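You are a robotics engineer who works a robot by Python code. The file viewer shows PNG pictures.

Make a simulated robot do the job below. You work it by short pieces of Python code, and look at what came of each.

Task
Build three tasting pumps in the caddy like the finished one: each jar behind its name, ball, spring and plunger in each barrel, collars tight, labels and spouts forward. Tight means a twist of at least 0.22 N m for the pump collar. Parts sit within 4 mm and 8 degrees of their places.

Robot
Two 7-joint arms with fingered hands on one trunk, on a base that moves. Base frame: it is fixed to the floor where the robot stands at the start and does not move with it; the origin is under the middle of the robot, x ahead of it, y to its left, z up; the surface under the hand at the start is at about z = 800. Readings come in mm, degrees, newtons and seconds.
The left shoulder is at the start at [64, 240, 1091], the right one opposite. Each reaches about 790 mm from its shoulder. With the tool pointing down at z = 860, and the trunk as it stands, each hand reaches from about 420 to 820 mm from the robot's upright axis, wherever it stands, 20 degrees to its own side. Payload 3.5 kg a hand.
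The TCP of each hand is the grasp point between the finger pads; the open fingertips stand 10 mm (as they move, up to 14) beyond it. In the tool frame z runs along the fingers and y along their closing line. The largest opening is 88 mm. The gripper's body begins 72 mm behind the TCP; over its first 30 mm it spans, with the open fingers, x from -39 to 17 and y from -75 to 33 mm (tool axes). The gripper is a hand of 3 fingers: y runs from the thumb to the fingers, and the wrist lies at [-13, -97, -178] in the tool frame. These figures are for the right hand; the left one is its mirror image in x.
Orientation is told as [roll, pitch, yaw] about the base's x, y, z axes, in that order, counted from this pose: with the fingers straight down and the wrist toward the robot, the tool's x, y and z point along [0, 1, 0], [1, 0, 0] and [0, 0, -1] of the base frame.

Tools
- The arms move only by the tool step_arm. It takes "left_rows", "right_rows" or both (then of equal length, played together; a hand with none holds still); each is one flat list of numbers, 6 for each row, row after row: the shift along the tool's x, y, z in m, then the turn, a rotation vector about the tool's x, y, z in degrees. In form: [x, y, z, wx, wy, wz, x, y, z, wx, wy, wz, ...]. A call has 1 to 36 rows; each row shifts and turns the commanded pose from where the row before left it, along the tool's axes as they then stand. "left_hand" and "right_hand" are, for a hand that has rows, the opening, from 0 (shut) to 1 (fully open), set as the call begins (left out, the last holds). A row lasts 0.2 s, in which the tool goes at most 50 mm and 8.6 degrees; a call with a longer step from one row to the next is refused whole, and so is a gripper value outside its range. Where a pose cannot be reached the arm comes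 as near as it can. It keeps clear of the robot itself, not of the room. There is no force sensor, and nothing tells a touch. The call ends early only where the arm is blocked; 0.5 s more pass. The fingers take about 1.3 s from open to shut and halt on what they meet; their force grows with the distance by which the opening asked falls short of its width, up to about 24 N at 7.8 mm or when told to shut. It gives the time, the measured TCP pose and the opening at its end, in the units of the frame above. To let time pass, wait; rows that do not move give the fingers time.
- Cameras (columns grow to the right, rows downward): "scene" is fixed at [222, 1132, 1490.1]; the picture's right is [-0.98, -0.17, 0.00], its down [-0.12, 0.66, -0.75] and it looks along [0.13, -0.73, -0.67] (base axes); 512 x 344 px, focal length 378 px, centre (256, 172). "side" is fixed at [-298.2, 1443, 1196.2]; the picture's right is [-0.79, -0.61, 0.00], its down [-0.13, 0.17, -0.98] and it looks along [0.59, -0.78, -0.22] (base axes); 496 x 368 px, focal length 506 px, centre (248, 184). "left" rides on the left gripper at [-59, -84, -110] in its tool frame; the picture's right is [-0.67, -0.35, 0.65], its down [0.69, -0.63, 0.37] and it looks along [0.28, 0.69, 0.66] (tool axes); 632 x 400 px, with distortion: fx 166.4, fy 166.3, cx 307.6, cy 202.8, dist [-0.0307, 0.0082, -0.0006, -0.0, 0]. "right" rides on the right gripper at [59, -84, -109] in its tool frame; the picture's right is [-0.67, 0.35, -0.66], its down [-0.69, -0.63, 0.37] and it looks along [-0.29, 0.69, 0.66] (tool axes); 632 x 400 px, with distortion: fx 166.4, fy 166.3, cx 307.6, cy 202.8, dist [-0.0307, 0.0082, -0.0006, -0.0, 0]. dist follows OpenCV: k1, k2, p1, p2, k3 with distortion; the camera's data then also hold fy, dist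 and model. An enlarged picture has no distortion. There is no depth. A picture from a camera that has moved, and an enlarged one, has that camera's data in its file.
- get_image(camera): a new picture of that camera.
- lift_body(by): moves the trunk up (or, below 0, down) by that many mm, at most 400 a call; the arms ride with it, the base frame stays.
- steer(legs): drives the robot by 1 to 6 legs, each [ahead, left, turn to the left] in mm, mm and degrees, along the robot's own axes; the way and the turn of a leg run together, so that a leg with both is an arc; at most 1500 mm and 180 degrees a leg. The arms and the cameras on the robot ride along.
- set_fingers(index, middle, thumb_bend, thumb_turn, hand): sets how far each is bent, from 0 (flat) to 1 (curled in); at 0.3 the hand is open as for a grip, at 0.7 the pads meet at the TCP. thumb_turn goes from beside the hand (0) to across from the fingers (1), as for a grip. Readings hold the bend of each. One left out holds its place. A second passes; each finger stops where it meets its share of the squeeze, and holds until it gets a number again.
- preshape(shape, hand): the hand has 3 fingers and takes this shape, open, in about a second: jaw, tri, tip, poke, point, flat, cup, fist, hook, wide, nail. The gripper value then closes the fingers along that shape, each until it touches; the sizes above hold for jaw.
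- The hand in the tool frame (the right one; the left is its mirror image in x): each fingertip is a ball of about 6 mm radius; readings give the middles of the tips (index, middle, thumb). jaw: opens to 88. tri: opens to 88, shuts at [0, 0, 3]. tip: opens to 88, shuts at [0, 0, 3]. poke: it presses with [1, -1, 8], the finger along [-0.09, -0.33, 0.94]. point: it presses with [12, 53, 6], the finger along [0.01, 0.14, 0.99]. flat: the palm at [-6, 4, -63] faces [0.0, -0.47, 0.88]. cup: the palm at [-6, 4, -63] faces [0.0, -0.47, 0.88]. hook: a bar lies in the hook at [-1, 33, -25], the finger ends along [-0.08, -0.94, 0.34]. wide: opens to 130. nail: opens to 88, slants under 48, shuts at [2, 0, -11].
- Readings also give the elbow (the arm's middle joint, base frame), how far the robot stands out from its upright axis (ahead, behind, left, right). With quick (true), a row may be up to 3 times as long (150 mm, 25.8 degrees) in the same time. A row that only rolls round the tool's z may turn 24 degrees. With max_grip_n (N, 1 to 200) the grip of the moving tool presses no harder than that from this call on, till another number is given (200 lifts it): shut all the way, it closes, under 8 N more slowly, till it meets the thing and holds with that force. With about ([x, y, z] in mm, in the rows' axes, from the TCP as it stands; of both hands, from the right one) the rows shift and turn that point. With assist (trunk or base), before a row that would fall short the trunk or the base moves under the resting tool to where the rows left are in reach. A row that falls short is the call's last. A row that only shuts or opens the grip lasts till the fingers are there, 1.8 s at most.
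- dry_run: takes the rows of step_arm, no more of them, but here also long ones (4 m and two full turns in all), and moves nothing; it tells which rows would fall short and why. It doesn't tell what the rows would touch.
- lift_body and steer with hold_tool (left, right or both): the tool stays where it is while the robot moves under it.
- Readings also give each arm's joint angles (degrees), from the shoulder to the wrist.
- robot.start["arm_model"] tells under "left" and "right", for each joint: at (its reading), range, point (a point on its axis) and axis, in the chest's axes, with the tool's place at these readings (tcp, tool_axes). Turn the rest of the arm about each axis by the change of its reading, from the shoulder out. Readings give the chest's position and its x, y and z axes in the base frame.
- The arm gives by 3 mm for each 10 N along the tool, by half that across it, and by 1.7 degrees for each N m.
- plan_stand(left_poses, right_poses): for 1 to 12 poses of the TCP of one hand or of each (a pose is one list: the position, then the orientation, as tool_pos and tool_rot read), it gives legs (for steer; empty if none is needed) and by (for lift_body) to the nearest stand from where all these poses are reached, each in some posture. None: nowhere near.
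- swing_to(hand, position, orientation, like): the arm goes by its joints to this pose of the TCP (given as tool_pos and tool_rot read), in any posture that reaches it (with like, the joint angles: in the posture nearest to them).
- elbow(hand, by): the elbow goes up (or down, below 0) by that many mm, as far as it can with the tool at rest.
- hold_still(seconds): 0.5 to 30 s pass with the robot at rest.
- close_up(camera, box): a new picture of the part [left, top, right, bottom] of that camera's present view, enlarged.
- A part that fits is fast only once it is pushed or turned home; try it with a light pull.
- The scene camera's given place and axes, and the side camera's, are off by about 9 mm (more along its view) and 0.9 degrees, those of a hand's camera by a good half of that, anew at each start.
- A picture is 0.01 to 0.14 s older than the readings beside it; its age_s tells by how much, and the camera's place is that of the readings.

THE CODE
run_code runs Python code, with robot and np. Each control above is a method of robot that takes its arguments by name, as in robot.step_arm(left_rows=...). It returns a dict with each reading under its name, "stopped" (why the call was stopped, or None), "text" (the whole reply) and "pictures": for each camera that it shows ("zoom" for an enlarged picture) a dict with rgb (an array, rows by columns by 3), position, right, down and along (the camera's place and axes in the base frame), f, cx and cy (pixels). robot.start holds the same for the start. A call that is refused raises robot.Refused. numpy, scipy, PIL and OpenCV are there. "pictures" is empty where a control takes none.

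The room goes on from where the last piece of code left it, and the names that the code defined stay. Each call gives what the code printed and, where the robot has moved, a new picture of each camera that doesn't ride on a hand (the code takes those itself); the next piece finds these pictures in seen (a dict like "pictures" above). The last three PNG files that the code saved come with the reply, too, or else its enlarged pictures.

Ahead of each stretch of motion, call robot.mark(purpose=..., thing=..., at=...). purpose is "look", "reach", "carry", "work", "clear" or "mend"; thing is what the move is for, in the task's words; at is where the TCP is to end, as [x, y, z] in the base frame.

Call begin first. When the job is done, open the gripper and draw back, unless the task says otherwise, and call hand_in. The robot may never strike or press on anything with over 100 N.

Request:
begin()

```text
The code runs in /workdir/runs/start0.
clock: 0.0
left_tool_pos: [364.9, 451.1, 1078.2]
left_tool_rot: [0.0, -0.1, 0.0]
left_width: 87.7
left_shape: jaw
left_bend: [0.3, 0.3, 0.3, 0.97]
left_fingertips: [[-4.9, 48.7, 1.8], [9.1, 50.0, 2.8], [-0.2, -50.3, 1.1]]
left_joint angles: [-22.0, 84.6, 69.7, 120.3, 127.4, -107.2, 56.0]
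left_elbow: [41.5, 540.8, 1099.9]
right_tool_pos: [476.3, 75.7, 1047.5]
right_tool_rot: [-0.1, 0.1, -0.1]
right_width: 87.2
right_shape: jaw
right_bend: [0.3, 0.3, 0.3, 0.97]
right_fingertips: [[5.1, 49.3, 2.0], [-8.3, 49.8, 3.6], [-0.3, -49.5, 1.0]]
right_joint angles: [133.0, 32.8, -89.0, 100.0, -124.3, 94.6, -111.1]
right_elbow: [347.5, -218.5, 1276.5]
trunk travel left (down, up): [-175.0, 280.0]
robot x, y, heading: [3.0, 5.4, -0.1]
stands out: [540.0, 230.0, 606.0, 299.0]
chest position: [35.5, 2.7, 1094.7]
chest axes: [[0.9782, -0.0004, -0.2076], [0.0, 1.0, -0.0019], [0.2076, 0.0019, 0.9782]]
at 0 s; pictures: scene, side
```

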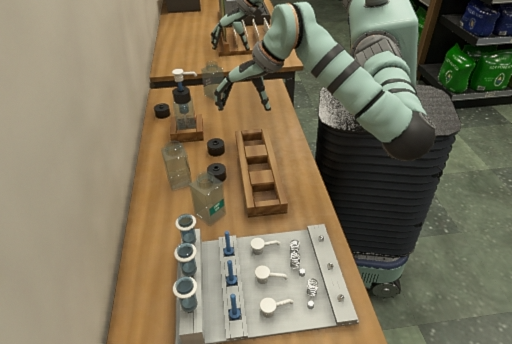

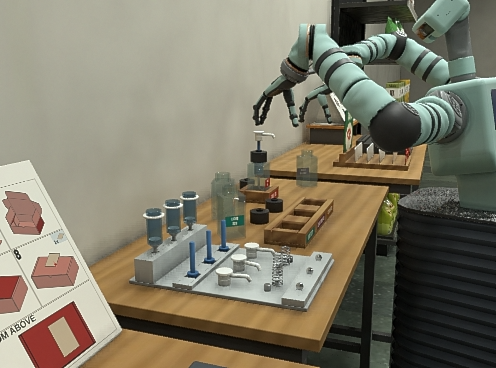

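```python
import numpy as np, json
from PIL import Image
print(robot.start.keys())
print(robot.start['arm_model'])
def save(p,name,scale=1):
    im=Image.fromarray(p['rgb'])
    if scale!=1: im=im.resize((int(im.width*scale),int(im.height*scale)),Image.LANCZOS)
    im.save(name)
r=robot.close_up(camera='scene',box=[140,50,310,230])
print(r['text'])
z1=r['pictures']['zoom']; print({k:v for k,v in z1.items() if k!='rgb'}, z1['rgb'].shape)
save(z1,'a.png')
r=robot.close_up(camera='scene',box=[160,200,370,344]); z2=r['pictures']['zoom']; save(z2,'b.png')
r=robot.close_up(camera='side',box=[120,120,350,320]); z3=r['pictures']['zoom']; save(z3,'c.png')
```

```text
dict_keys(['stopped', 'text', 'clock', 'left_tool_pos', 'left_tool_rot', 'left_width', 'left_shape', 'left_bend', 'left_fingertips', 'left_joint angles', 'left_elbow', 'right_tool_pos', 'right_tool_rot', 'right_width', 'right_shape', 'right_bend', 'right_fingertips', 'right_joint angles', 'right_elbow', 'trunk travel left (down, up)', 'robot x, y, heading', 'stands out', 'chest position', 'chest axes', 'pictures', 'arm_model'])
{'left': {'at': [-22.03, 84.65, 69.67, 120.32, 127.42, -107.16, 56.04], 'range': [[-66.0, 170.0], [-23.0, 147.0], [-147.0, 147.0], [2.0, 144.0], [-164.0, 164.0], [-164.0, 164.0], [-172.0, 172.0]], 'point': [[36.7, 170.9, 1.1], [29.2, 237.9, 2.5], [16.2, 327.1, -3.3], [4.5, 539.4, 4.6], [67.9, 531.8, 76.2], [190.2, 459.0, 208.6], [231.8, 459.1, 172.6]], 'axis': [[0.0012, -0.9548, -0.2973], [0.9279, 0.1119, -0.3556], [0.144, -0.9874, 0.0651], [0.7506, 0.0661, -0.6574], [-0.6293, 0.3747, -0.6809], [-0.8481, -0.4834, -0.2167], [-0.7558, -0.0023, 0.6549]], 'slides': [False, False, False, False, False, False, False], 'tcp': [322.2, 446.8, 55.0], 'tool_axes': [[-0.0004, 1.0, 0.003], [0.9778, -0.0002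, 0.2095], [0.2095, 0.003, -0.9778]]}, 'right': {'at': [133.0, 32.83, -89.03, 100.03, -124.32, 94.59, -111.1], 'range': [[-66.0, 170.0], [-23.0, 147.0], [-147.0, 147.0], [2.0, 144.0], [-164.0, 164.0], [-164.0, 164.0], [-172.0, 172.0]], 'point': [[36.8, -175.1, 0.4], [51.3, -232.6, 32.3], [114.8, -238.5, 96.4], [268.2, -223.8, 243.1], [294.6, -131.6, 242.9], [306.4, 57.8, 200.8], [347.9, 57.9, 164.8]], 'axis': [[-0.0004, -0.9559, 0.2937], [0.684, -0.2145, -0.6972], [0.7023, -0.0646, 0.7089], [-0.6873, 0.1981, 0.6989], [0.0605, 0.9744, -0.2167], [-0.1518, 0.3144, -0.9371], [0.7554, 0.0025, -0.6553]], 'slides': [False, False, False, False, False, False, False], 'tcp': [438.3, 71.0, 47.2], 'tool_axes': [[-0.0008, 1.0, 0.003], [0.9779, 0.0001, 0.2089], [0.2089, 0.0031, -0.9779]]}}
1.91 times; it has an f, cx and cy of its own
{'position': array([ 222. , 1132. , 1490.1]), 'right': array([-0.9846, -0.1748,  0.    ]), 'down': array([-0.1163,  0.6551, -0.7465]), 'along': array([ 0.1305, -0.735 , -0.6654]), 'f': 721.6, 'cx': 315.2, 'cy': 233.2, 'age_s': 0.034} (344, 512, 3)
at 0 s; pictures: a.png, b.png, c.png
```

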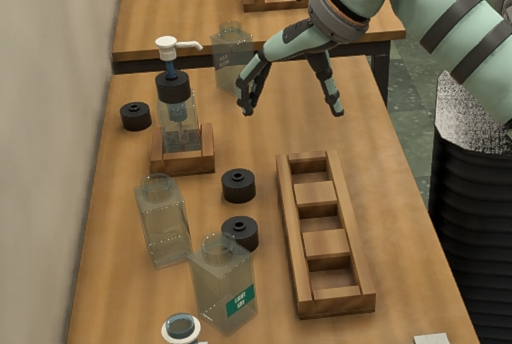

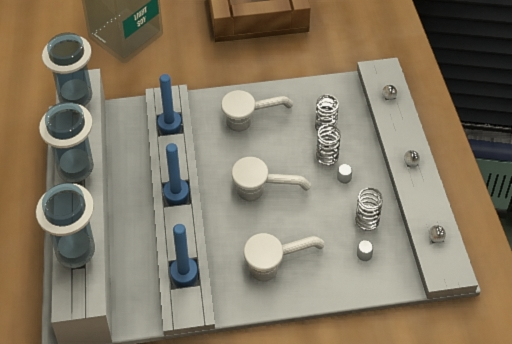

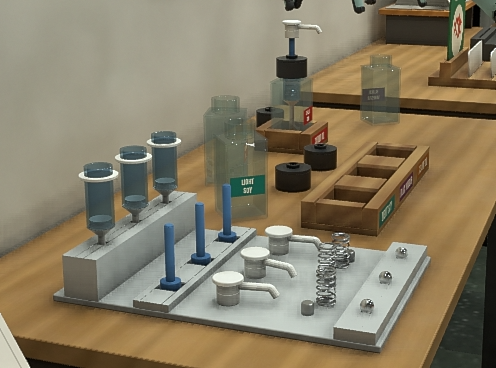

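```python
Z={}
def zoom(cam,box,name,scale=2):
    r=robot.close_up(camera=cam,box=box); p=r['pictures']['zoom']; Z[name]=p; save(p,name+'.png',scale); return p
zoom('side',[225,120,307,205],'s_model')
zoom('scene',[140,60,230,145],'c_model')
zoom('side',[255,185,345,255],'s_caddy')
```

```text
at 0 s; pictures: s_model.png, c_model.png, s_caddy.png
```

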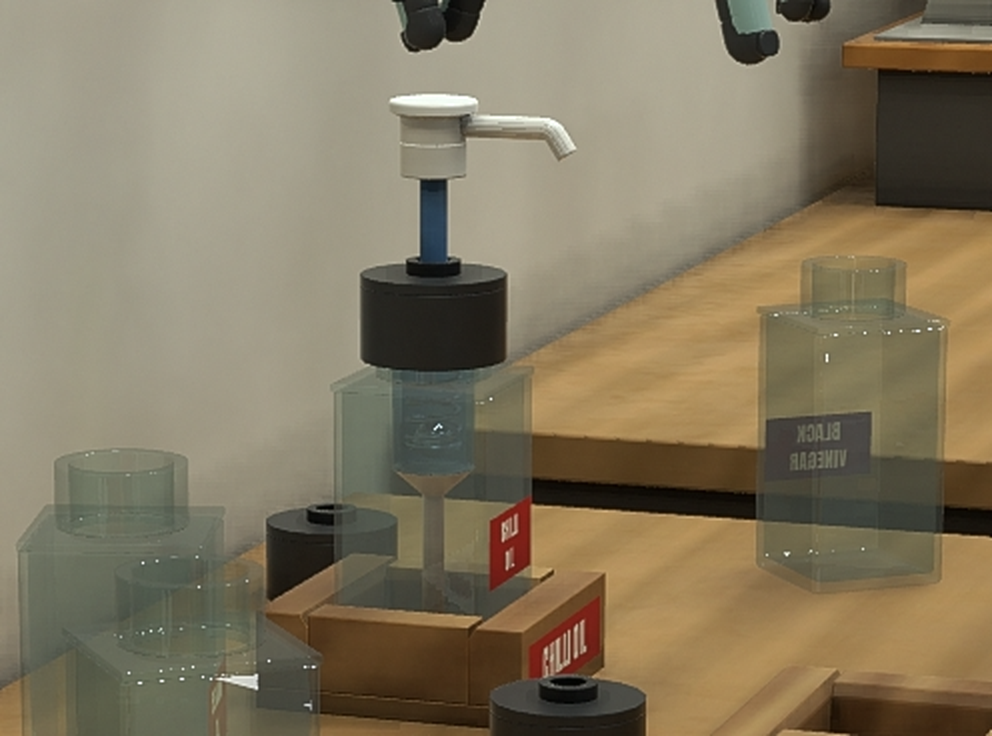

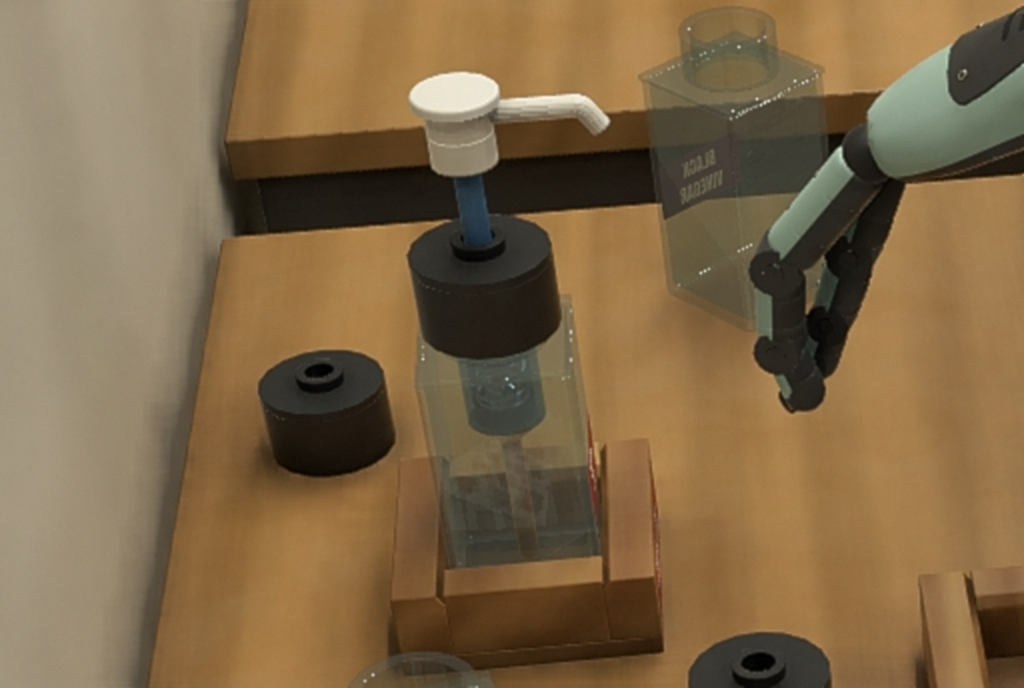

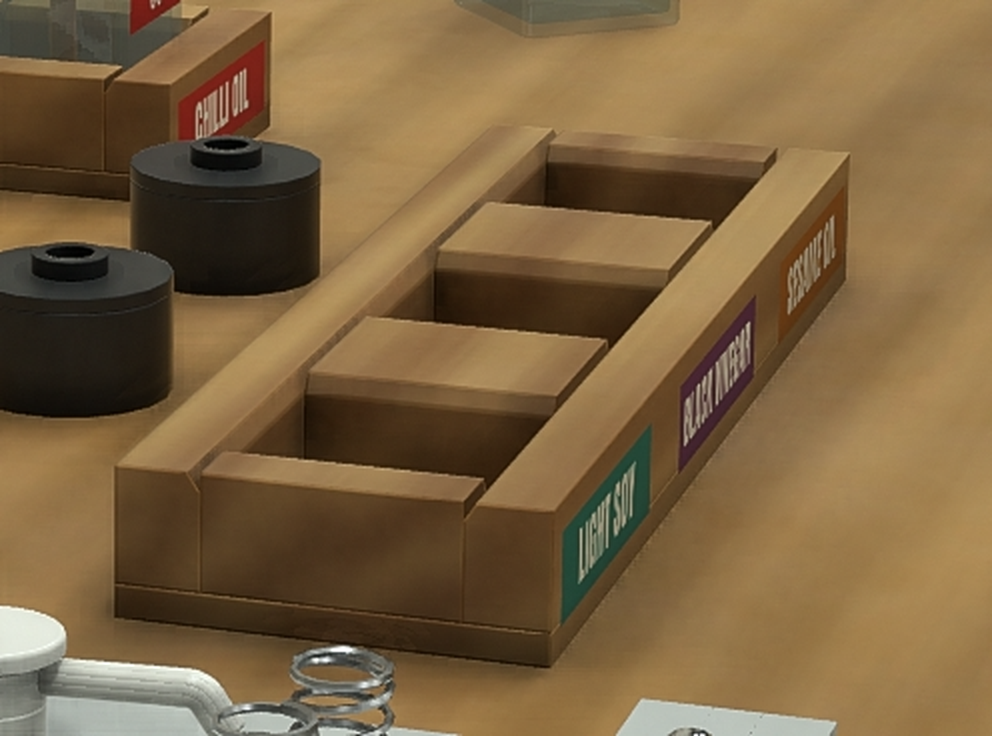

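```python
zoom('side',[130,180,240,295],'s_barrel')
zoom('side',[210,230,330,315],'s_heads')
zoom('side',[200,160,285,245],'s_jars')
```

```text
at 0 s; pictures: s_barrel.png, s_heads.png, s_jars.png
```

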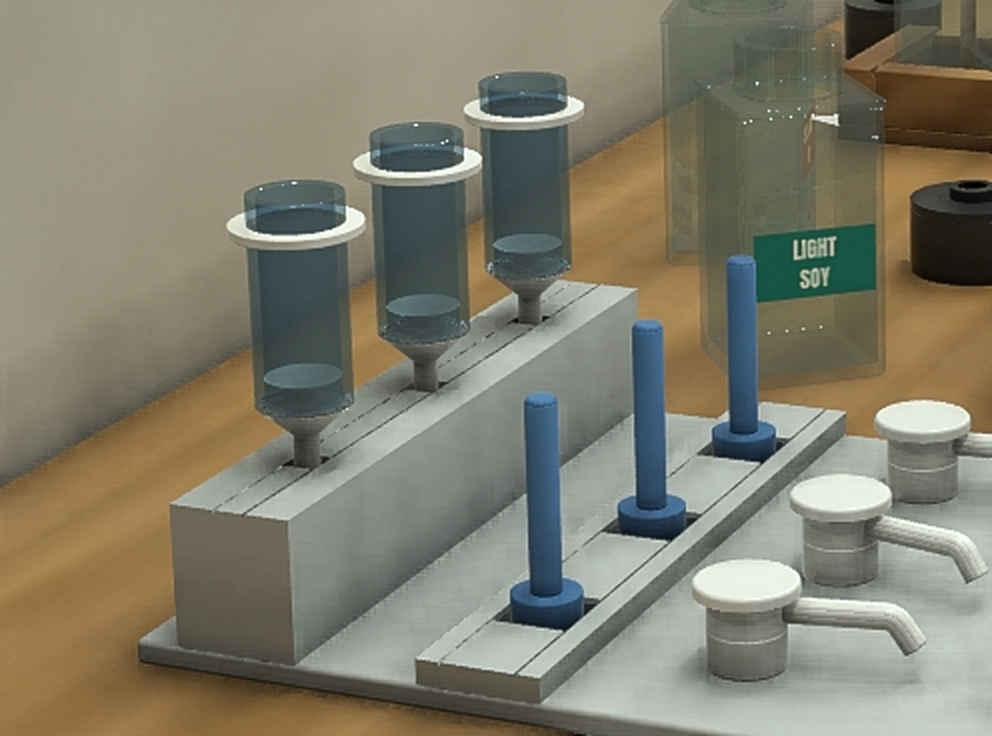

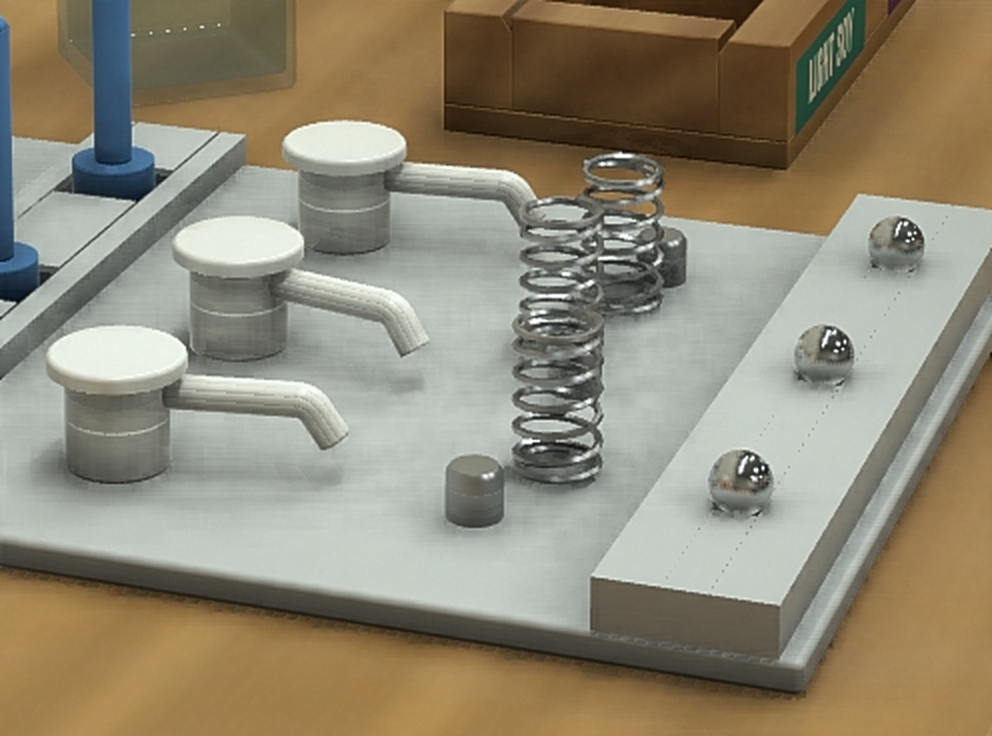

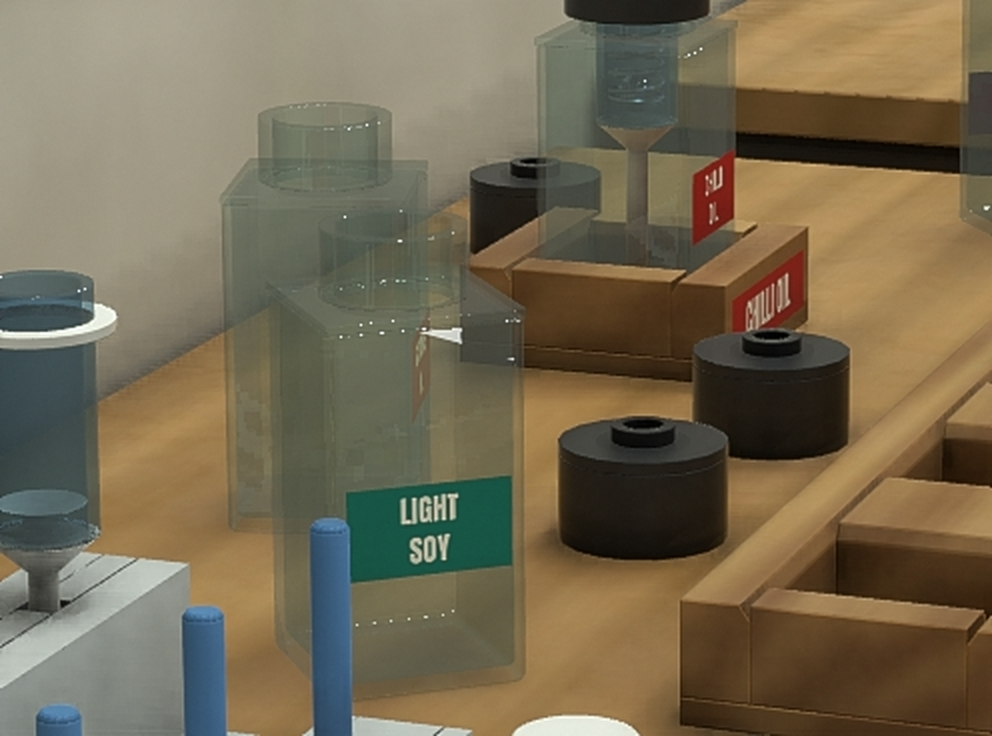

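```python
r=robot.get_image(camera='left'); L0=r['pictures']['left']; save(L0,'l.png',2)
r=robot.get_image(camera='right'); R0=r['pictures']['right']; save(R0,'r.png',2)
print({k:v for k,v in L0.items() if k!='rgb'})
print({k:v for k,v in R0.items() if k!='rgb'})
```

```text
{'position': array([ 281.9,  392.5, 1187.2]), 'right': array([-0.3493, -0.6705, -0.6546]), 'down': array([-0.6291,  0.6855, -0.3665]), 'along': array([ 0.6944,  0.2838, -0.6612]), 'f': 166.4, 'cx': 307.6, 'cy': 202.8, 'fy': 166.3, 'dist': array([-0.0307,  0.0082, -0.0006, -0.    ,  0.    ]), 'model': 'radial', 'age_s': 0.046}
{'position': array([ 394.2,  133.2, 1155.1]), 'right': array([ 0.3474, -0.6705,  0.6556]), 'down': array([-0.6293, -0.685 , -0.3672]), 'along': array([ 0.6952, -0.285 , -0.6599]), 'f': 166.4, 'cx': 307.6, 'cy': 202.8, 'fy': 166.3, 'dist': array([-0.0307,  0.0082, -0.0006, -0.    ,  0.    ]), 'model': 'radial', 'age_s': 0.026}
at 0 s; pictures: l.png, r.png
```

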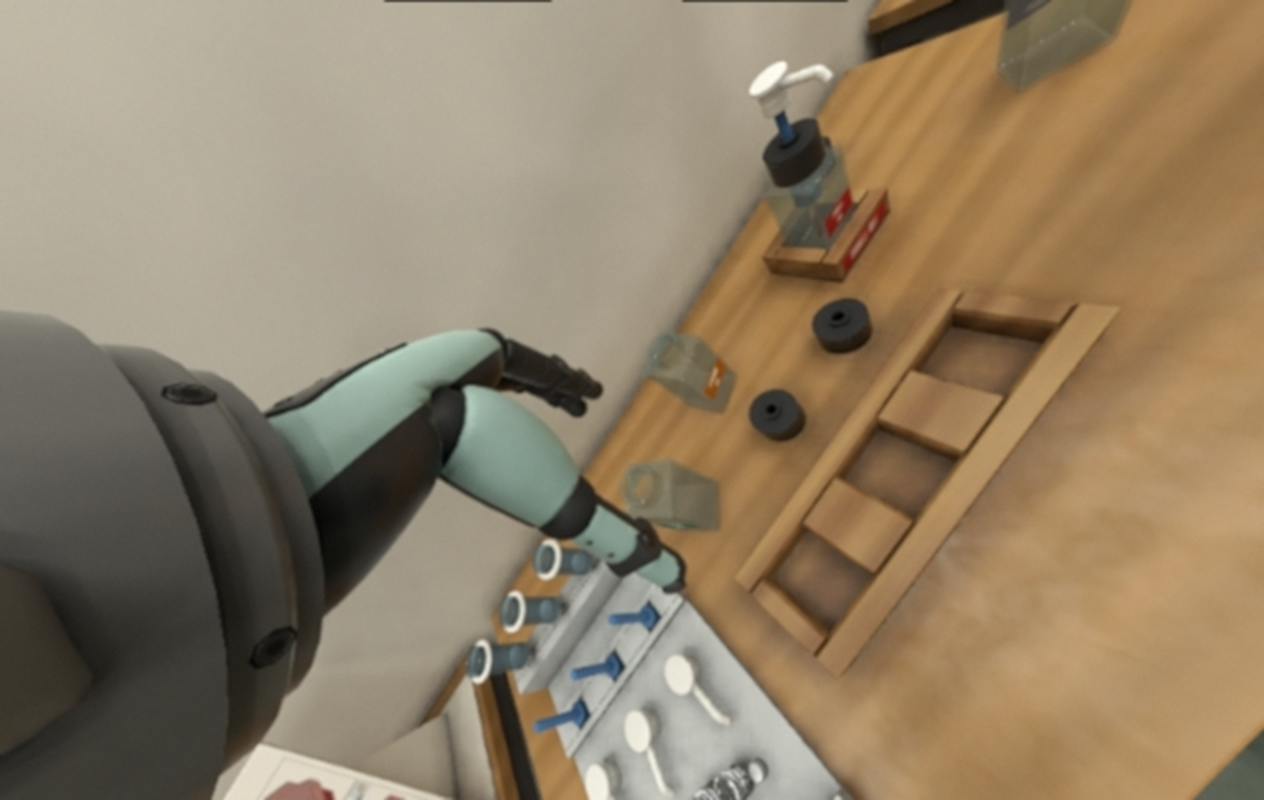

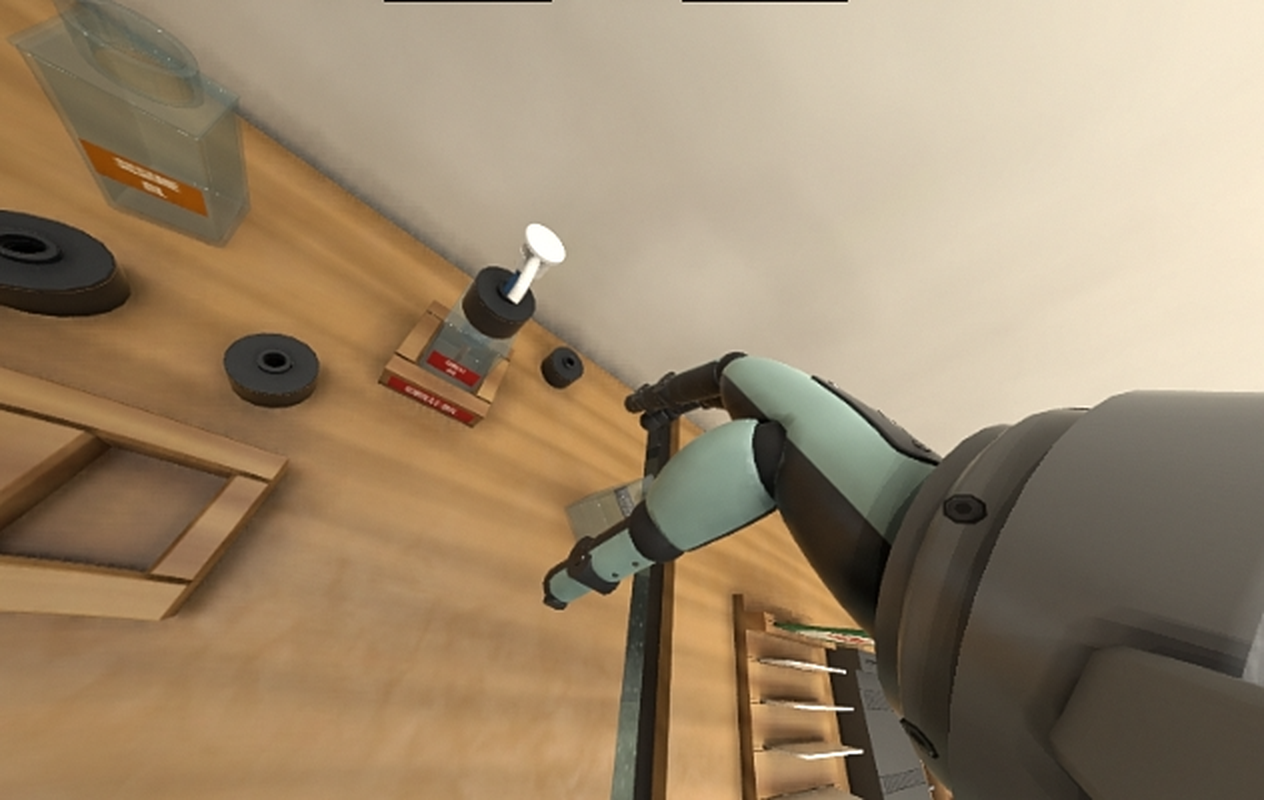

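```python
zoom('scene',[272,225,358,315],'c_springs')
zoom('scene',[165,205,255,320],'c_barrels')
zoom('side',[255,235,338,305],'s_springs')
```

```text
at 0 s; pictures: c_springs.png, c_barrels.png, s_springs.png
```

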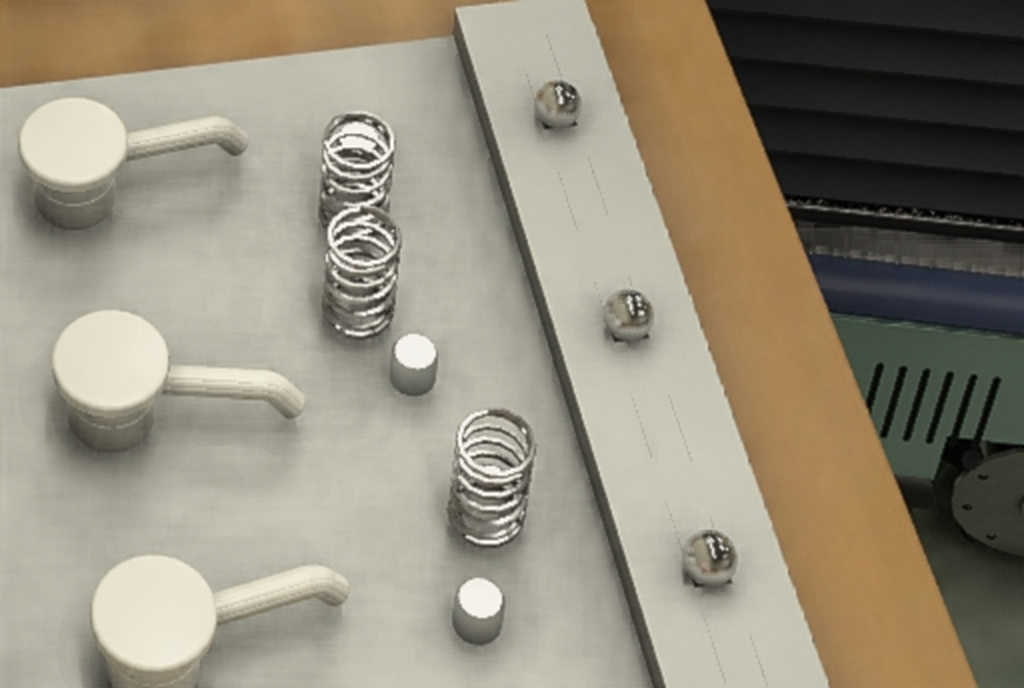

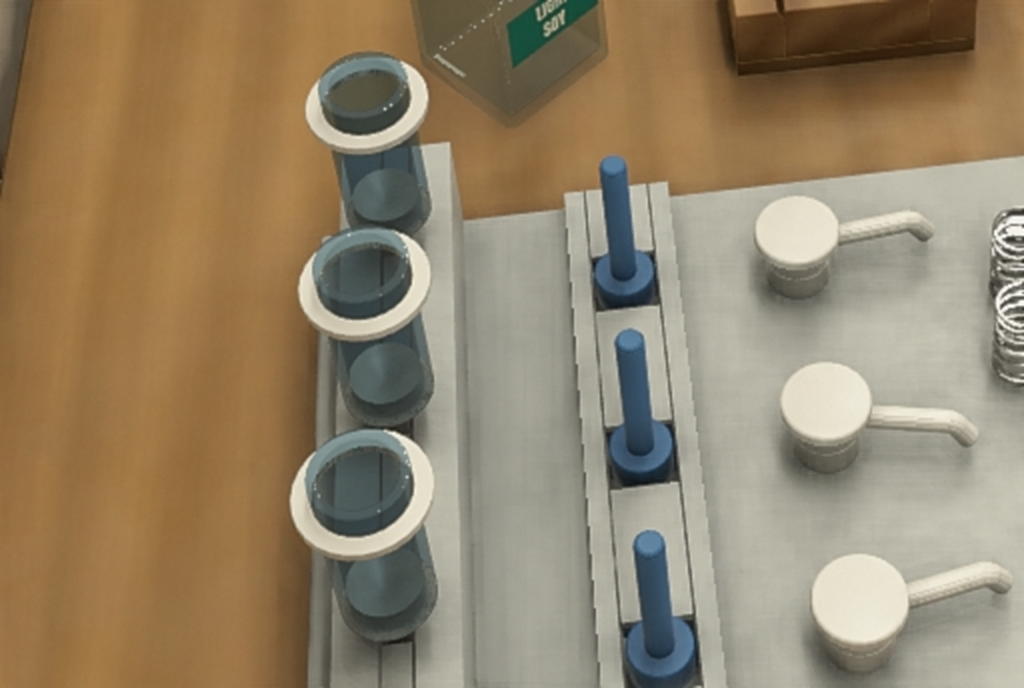

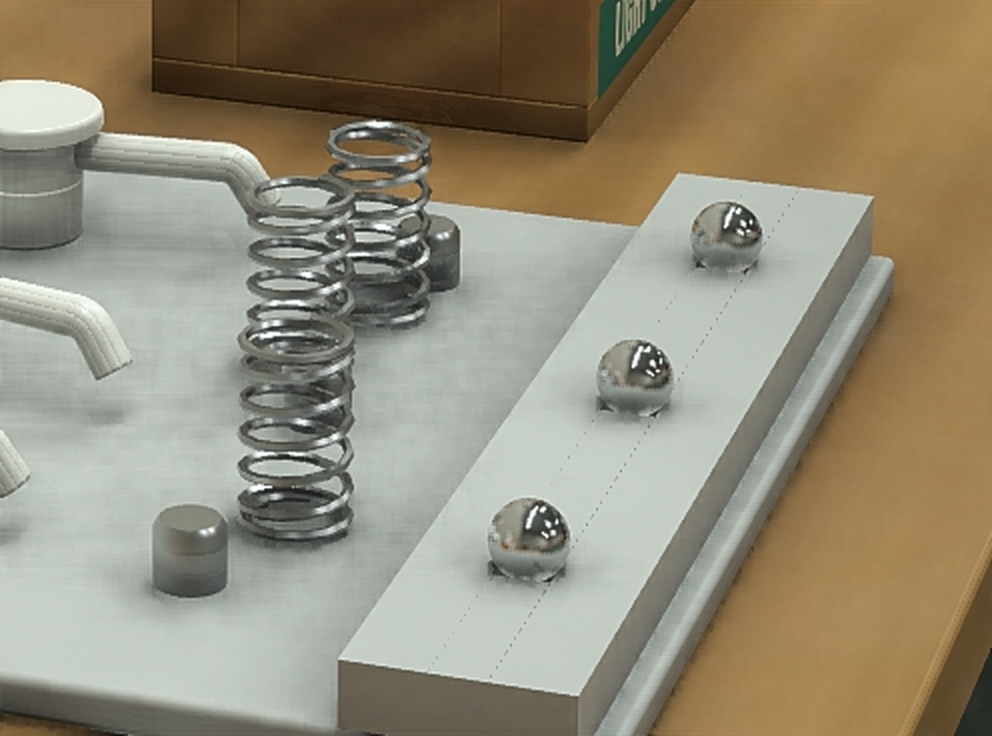

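```python
import cv2
from scipy.spatial.transform import Rotation as Rot
from PIL import ImageDraw
R0m=np.array([[0,1,0],[1,0,0],[0,0,-1.]]).T
def rotm(rpy):
    return Rot.from_euler('xyz',rpy,degrees=True).as_matrix()@R0m
def rpy_of(R):
    return Rot.from_matrix(R@R0m.T).as_euler('xyz',degrees=True)
def camR(p):
    M=np.array([p['right'],p['down'],p['along']],float).T
    u,s,vt=np.linalg.svd(M); return u@vt
def proj0(p,X):
    X=np.atleast_2d(X).astype(float); q=(X-p['position'])@camR(p)
    x=q[:,0]/q[:,2]; y=q[:,1]/q[:,2]
    if 'dist' in p and p['dist'] is not None:
        k1,k2,p1,p2,k3=p['dist']; r2=x*x+y*y; d=1+k1*r2+k2*r2*r2+k3*r2**3
        x,y=x*d+2*p1*x*y+p2*(r2+2*x*x), y*d+p1*(r2+2*y*y)+2*p2*x*y
    return np.c_[p['f']*x+p['cx'],p.get('fy',p['f'])*y+p['cy']]
S=robot.start
def tips(r,h):
    return np.array(r[h+'_tool_pos'])+np.array(r[h+'_fingertips'])@rotm(r[h+'_tool_rot']).T
print(tips(S,'left'),tips(S,'right'))
for c in ['scene','side']:
    print(c,proj0(S['pictures'][c],tips(S,'left')),proj0(S['pictures'][c],tips(S,'right')))
def ov(p,pts,name,scale=2,rad=None):
    im=Image.fromarray(p['rgb']); im=im.resize((im.width*scale,im.height*scale),Image.LANCZOS); d=ImageDraw.Draw(im)
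    for X in pts:
        u=(proj0(p,X)[0]+0.0)*scale
        r=6*p['f']/((X-p['position'])@p['along'])*scale
        d.ellipse([u[0]-r,u[1]-r,u[0]+r,u[1]+r],outline=(255,0,0))
    im.save(name)
allt=np.r_[tips(S,'left'),tips(S,'right')]
p=zoom('scene',[200,65,286,122],'c_tipsL'); ov(p,allt,'c_tipsL.png')
p=zoom('side',[245,85,328,147],'s_tipsL'); ov(p,allt,'s_tipsL.png')
p=zoom('scene',[190,5,276,62],'c_tipsR'); ov(p,allt,'c_tipsR.png')
```

```text
[[ 413.60306742  446.2        1076.48500023]
 [ 414.90481077  460.2        1075.48727068]
 [ 314.60199647  450.9        1077.01221166]] [[ 525.60523871   80.71045538 1045.40506024]
 [ 526.07909325   67.30683581 1043.82757982]
 [ 426.79787973   75.48465226 1046.5869204 ]]
scene [[223.71346012  95.56292405]
 [221.55781365  99.29272849]
 [269.36966973 100.74804021]] [[216.76245048  38.40767325]
 [217.77991014  37.13235584]
 [250.16988713  39.68140247]]
side [[264.3964569  121.97797686]
 [260.550352   122.81864831]
 [298.36065334 124.47785809]] [[303.27970671 120.70141298]
 [305.36609746 120.87224798]
 [332.38437764 122.07886654]]
at 0 s; pictures: c_tipsL.png, s_tipsL.png, c_tipsR.png
```

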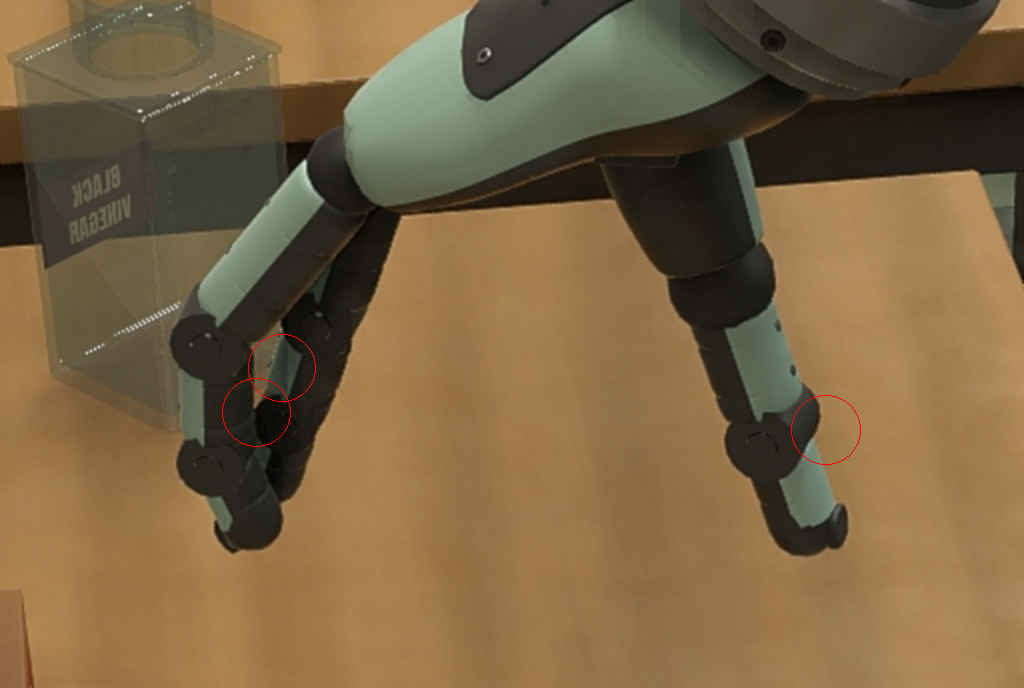

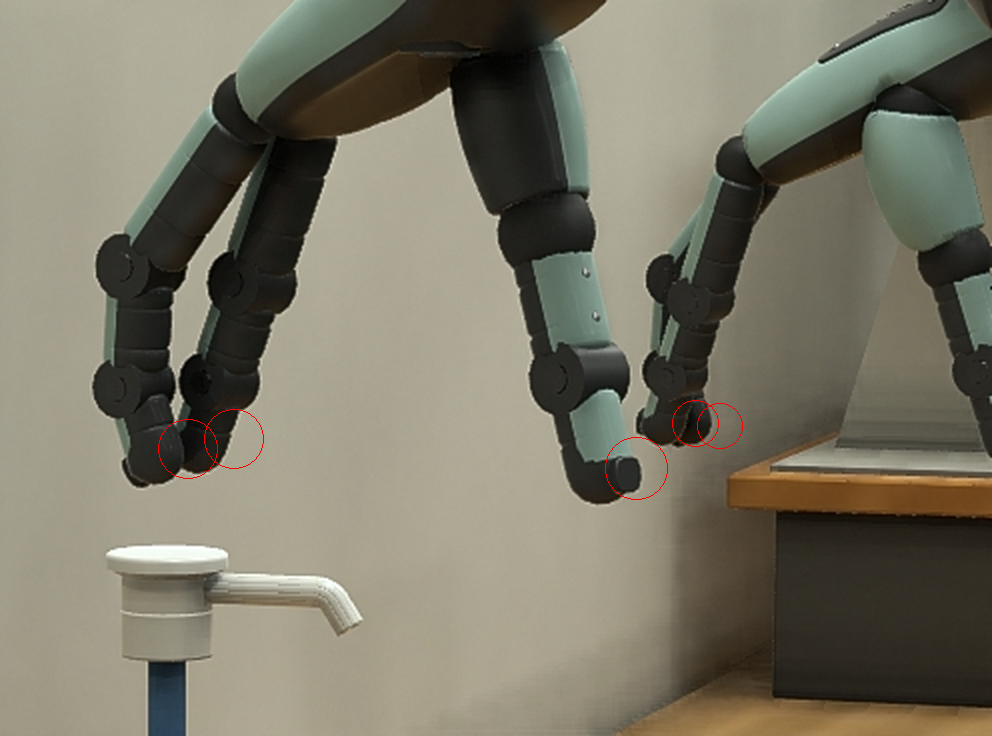

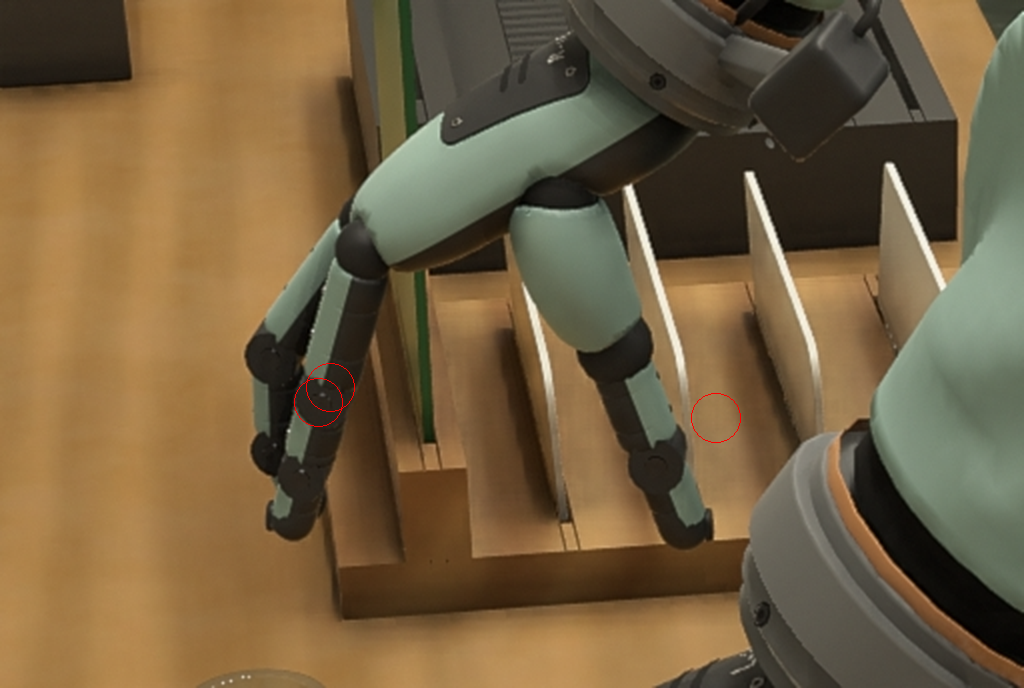

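```python
zoom('scene',[190,120,310,225],'c_caddy')
zoom('left',[355,130,575,345],'l_caddy')
zoom('left',[225,260,400,400],'l_tray')
for k in ['l_caddy','l_tray']: print({a:b for a,b in Z[k].items() if a!='rgb'})
```

```text
{'position': array([ 281.9,  392.5, 1187.2]), 'right': array([-0.3493, -0.6705, -0.6546]), 'down': array([-0.6291,  0.6855, -0.3665]), 'along': array([ 0.6944,  0.2838, -0.6612]), 'f': 297.6, 'cx': 37.1, 'cy': 133.2, 'age_s': 0.046}
{'position': array([ 281.9,  392.5, 1187.2]), 'right': array([-0.3493, -0.6705, -0.6546]), 'down': array([-0.6291,  0.6855, -0.3665]), 'along': array([ 0.6944,  0.2838, -0.6612]), 'f': 450.7, 'cx': 302.3, 'cy': -155.7, 'age_s': 0.046}
at 0 s; pictures: c_caddy.png, l_caddy.png, l_tray.png
```

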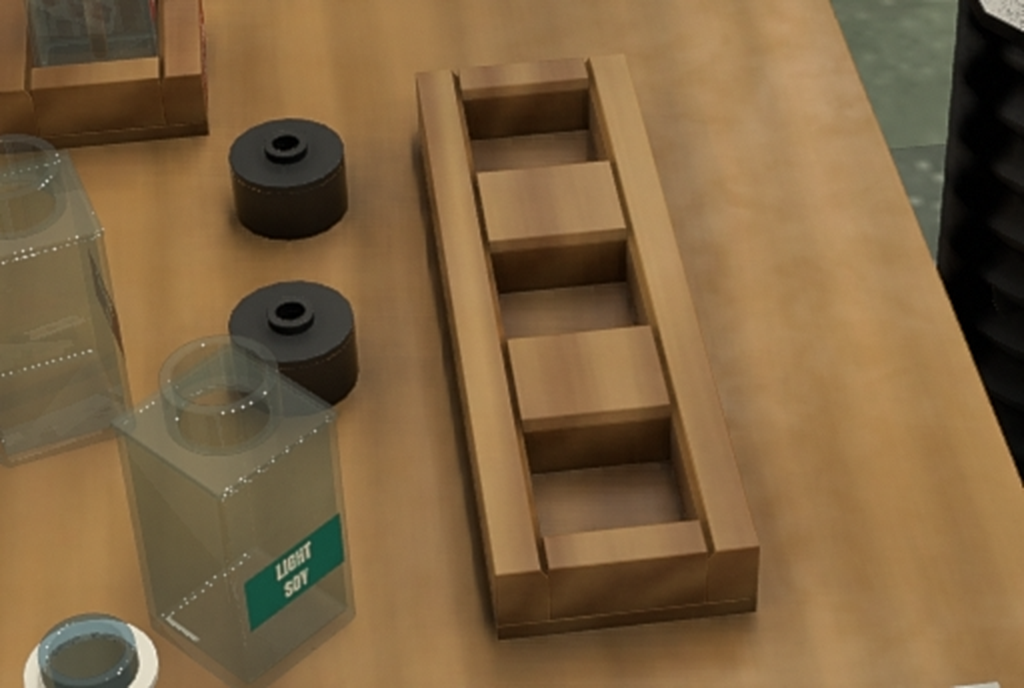

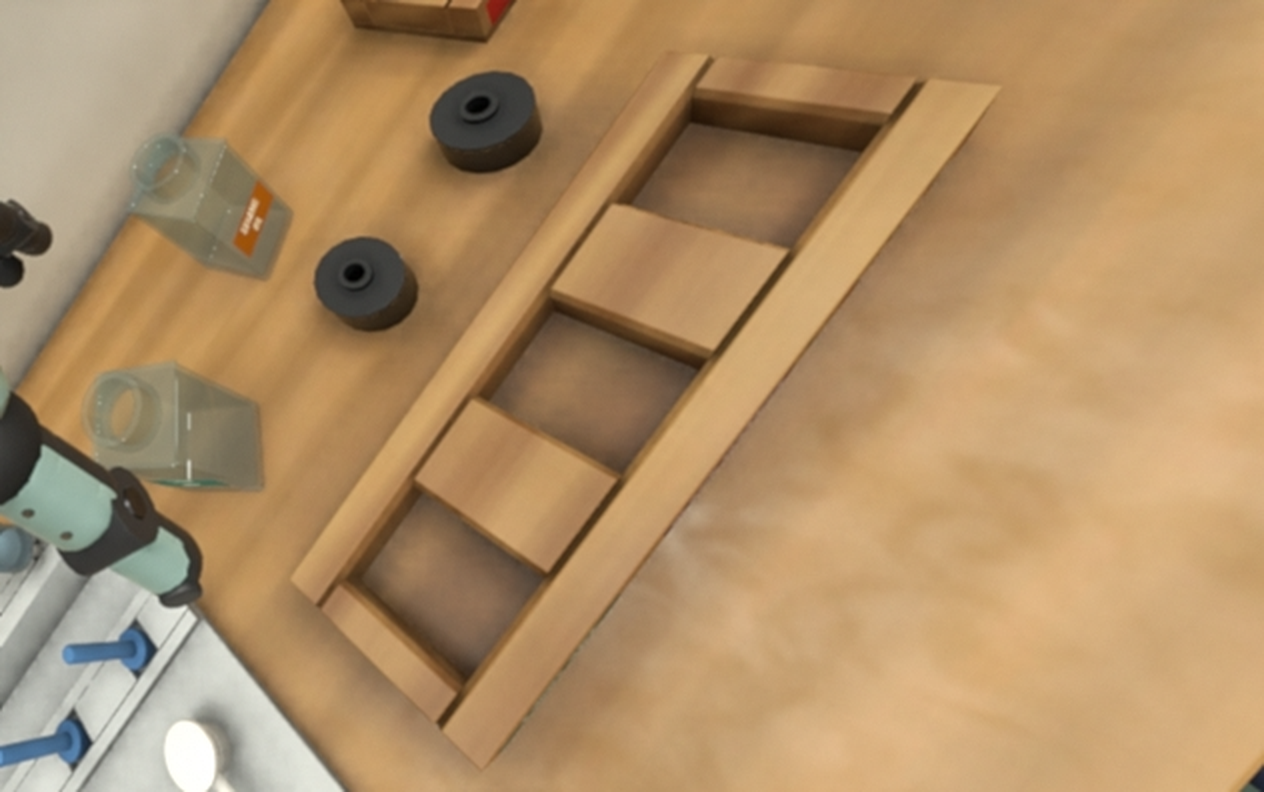

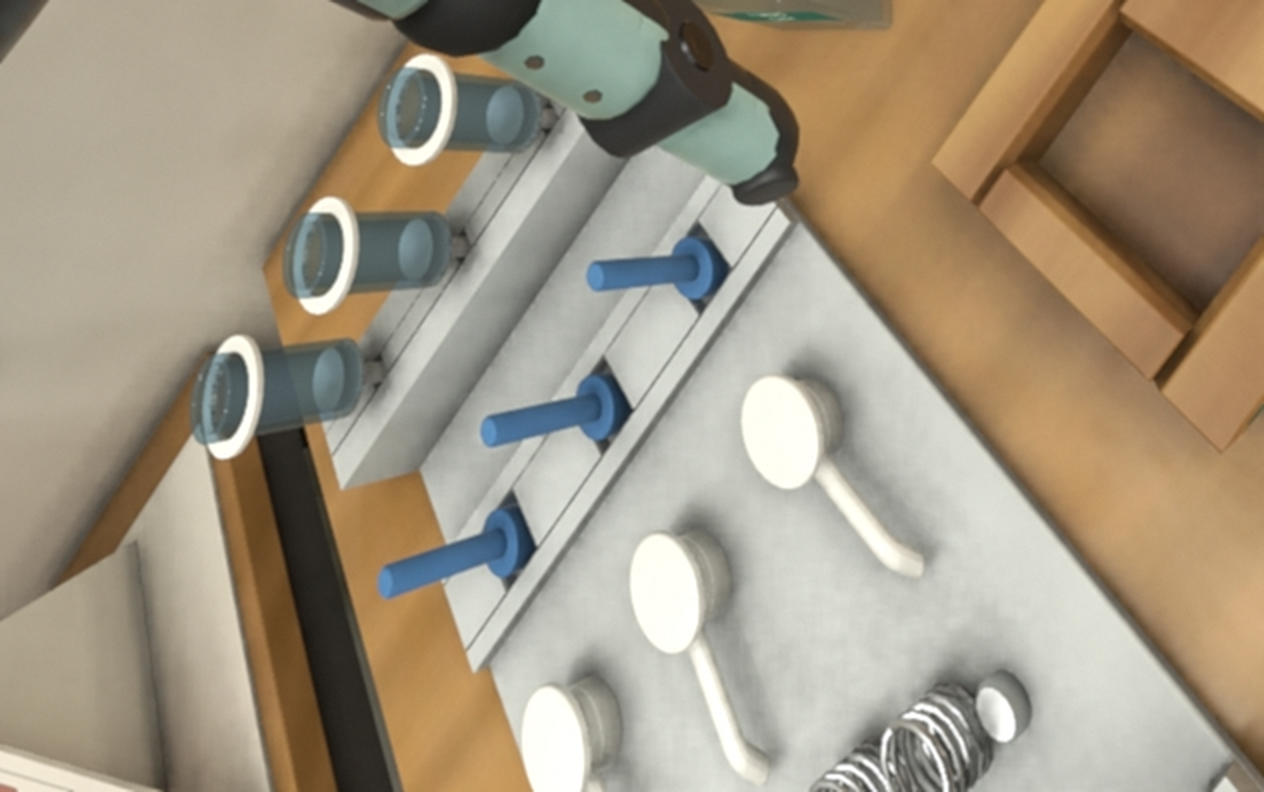

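```python
zoom('left',[360,20,470,190],'l_model')
zoom('right',[100,100,310,230],'r_model')
zoom('right',[0,160,170,320],'r_caddy')
```

```text
at 0 s; pictures: l_model.png, r_model.png, r_caddy.png
```

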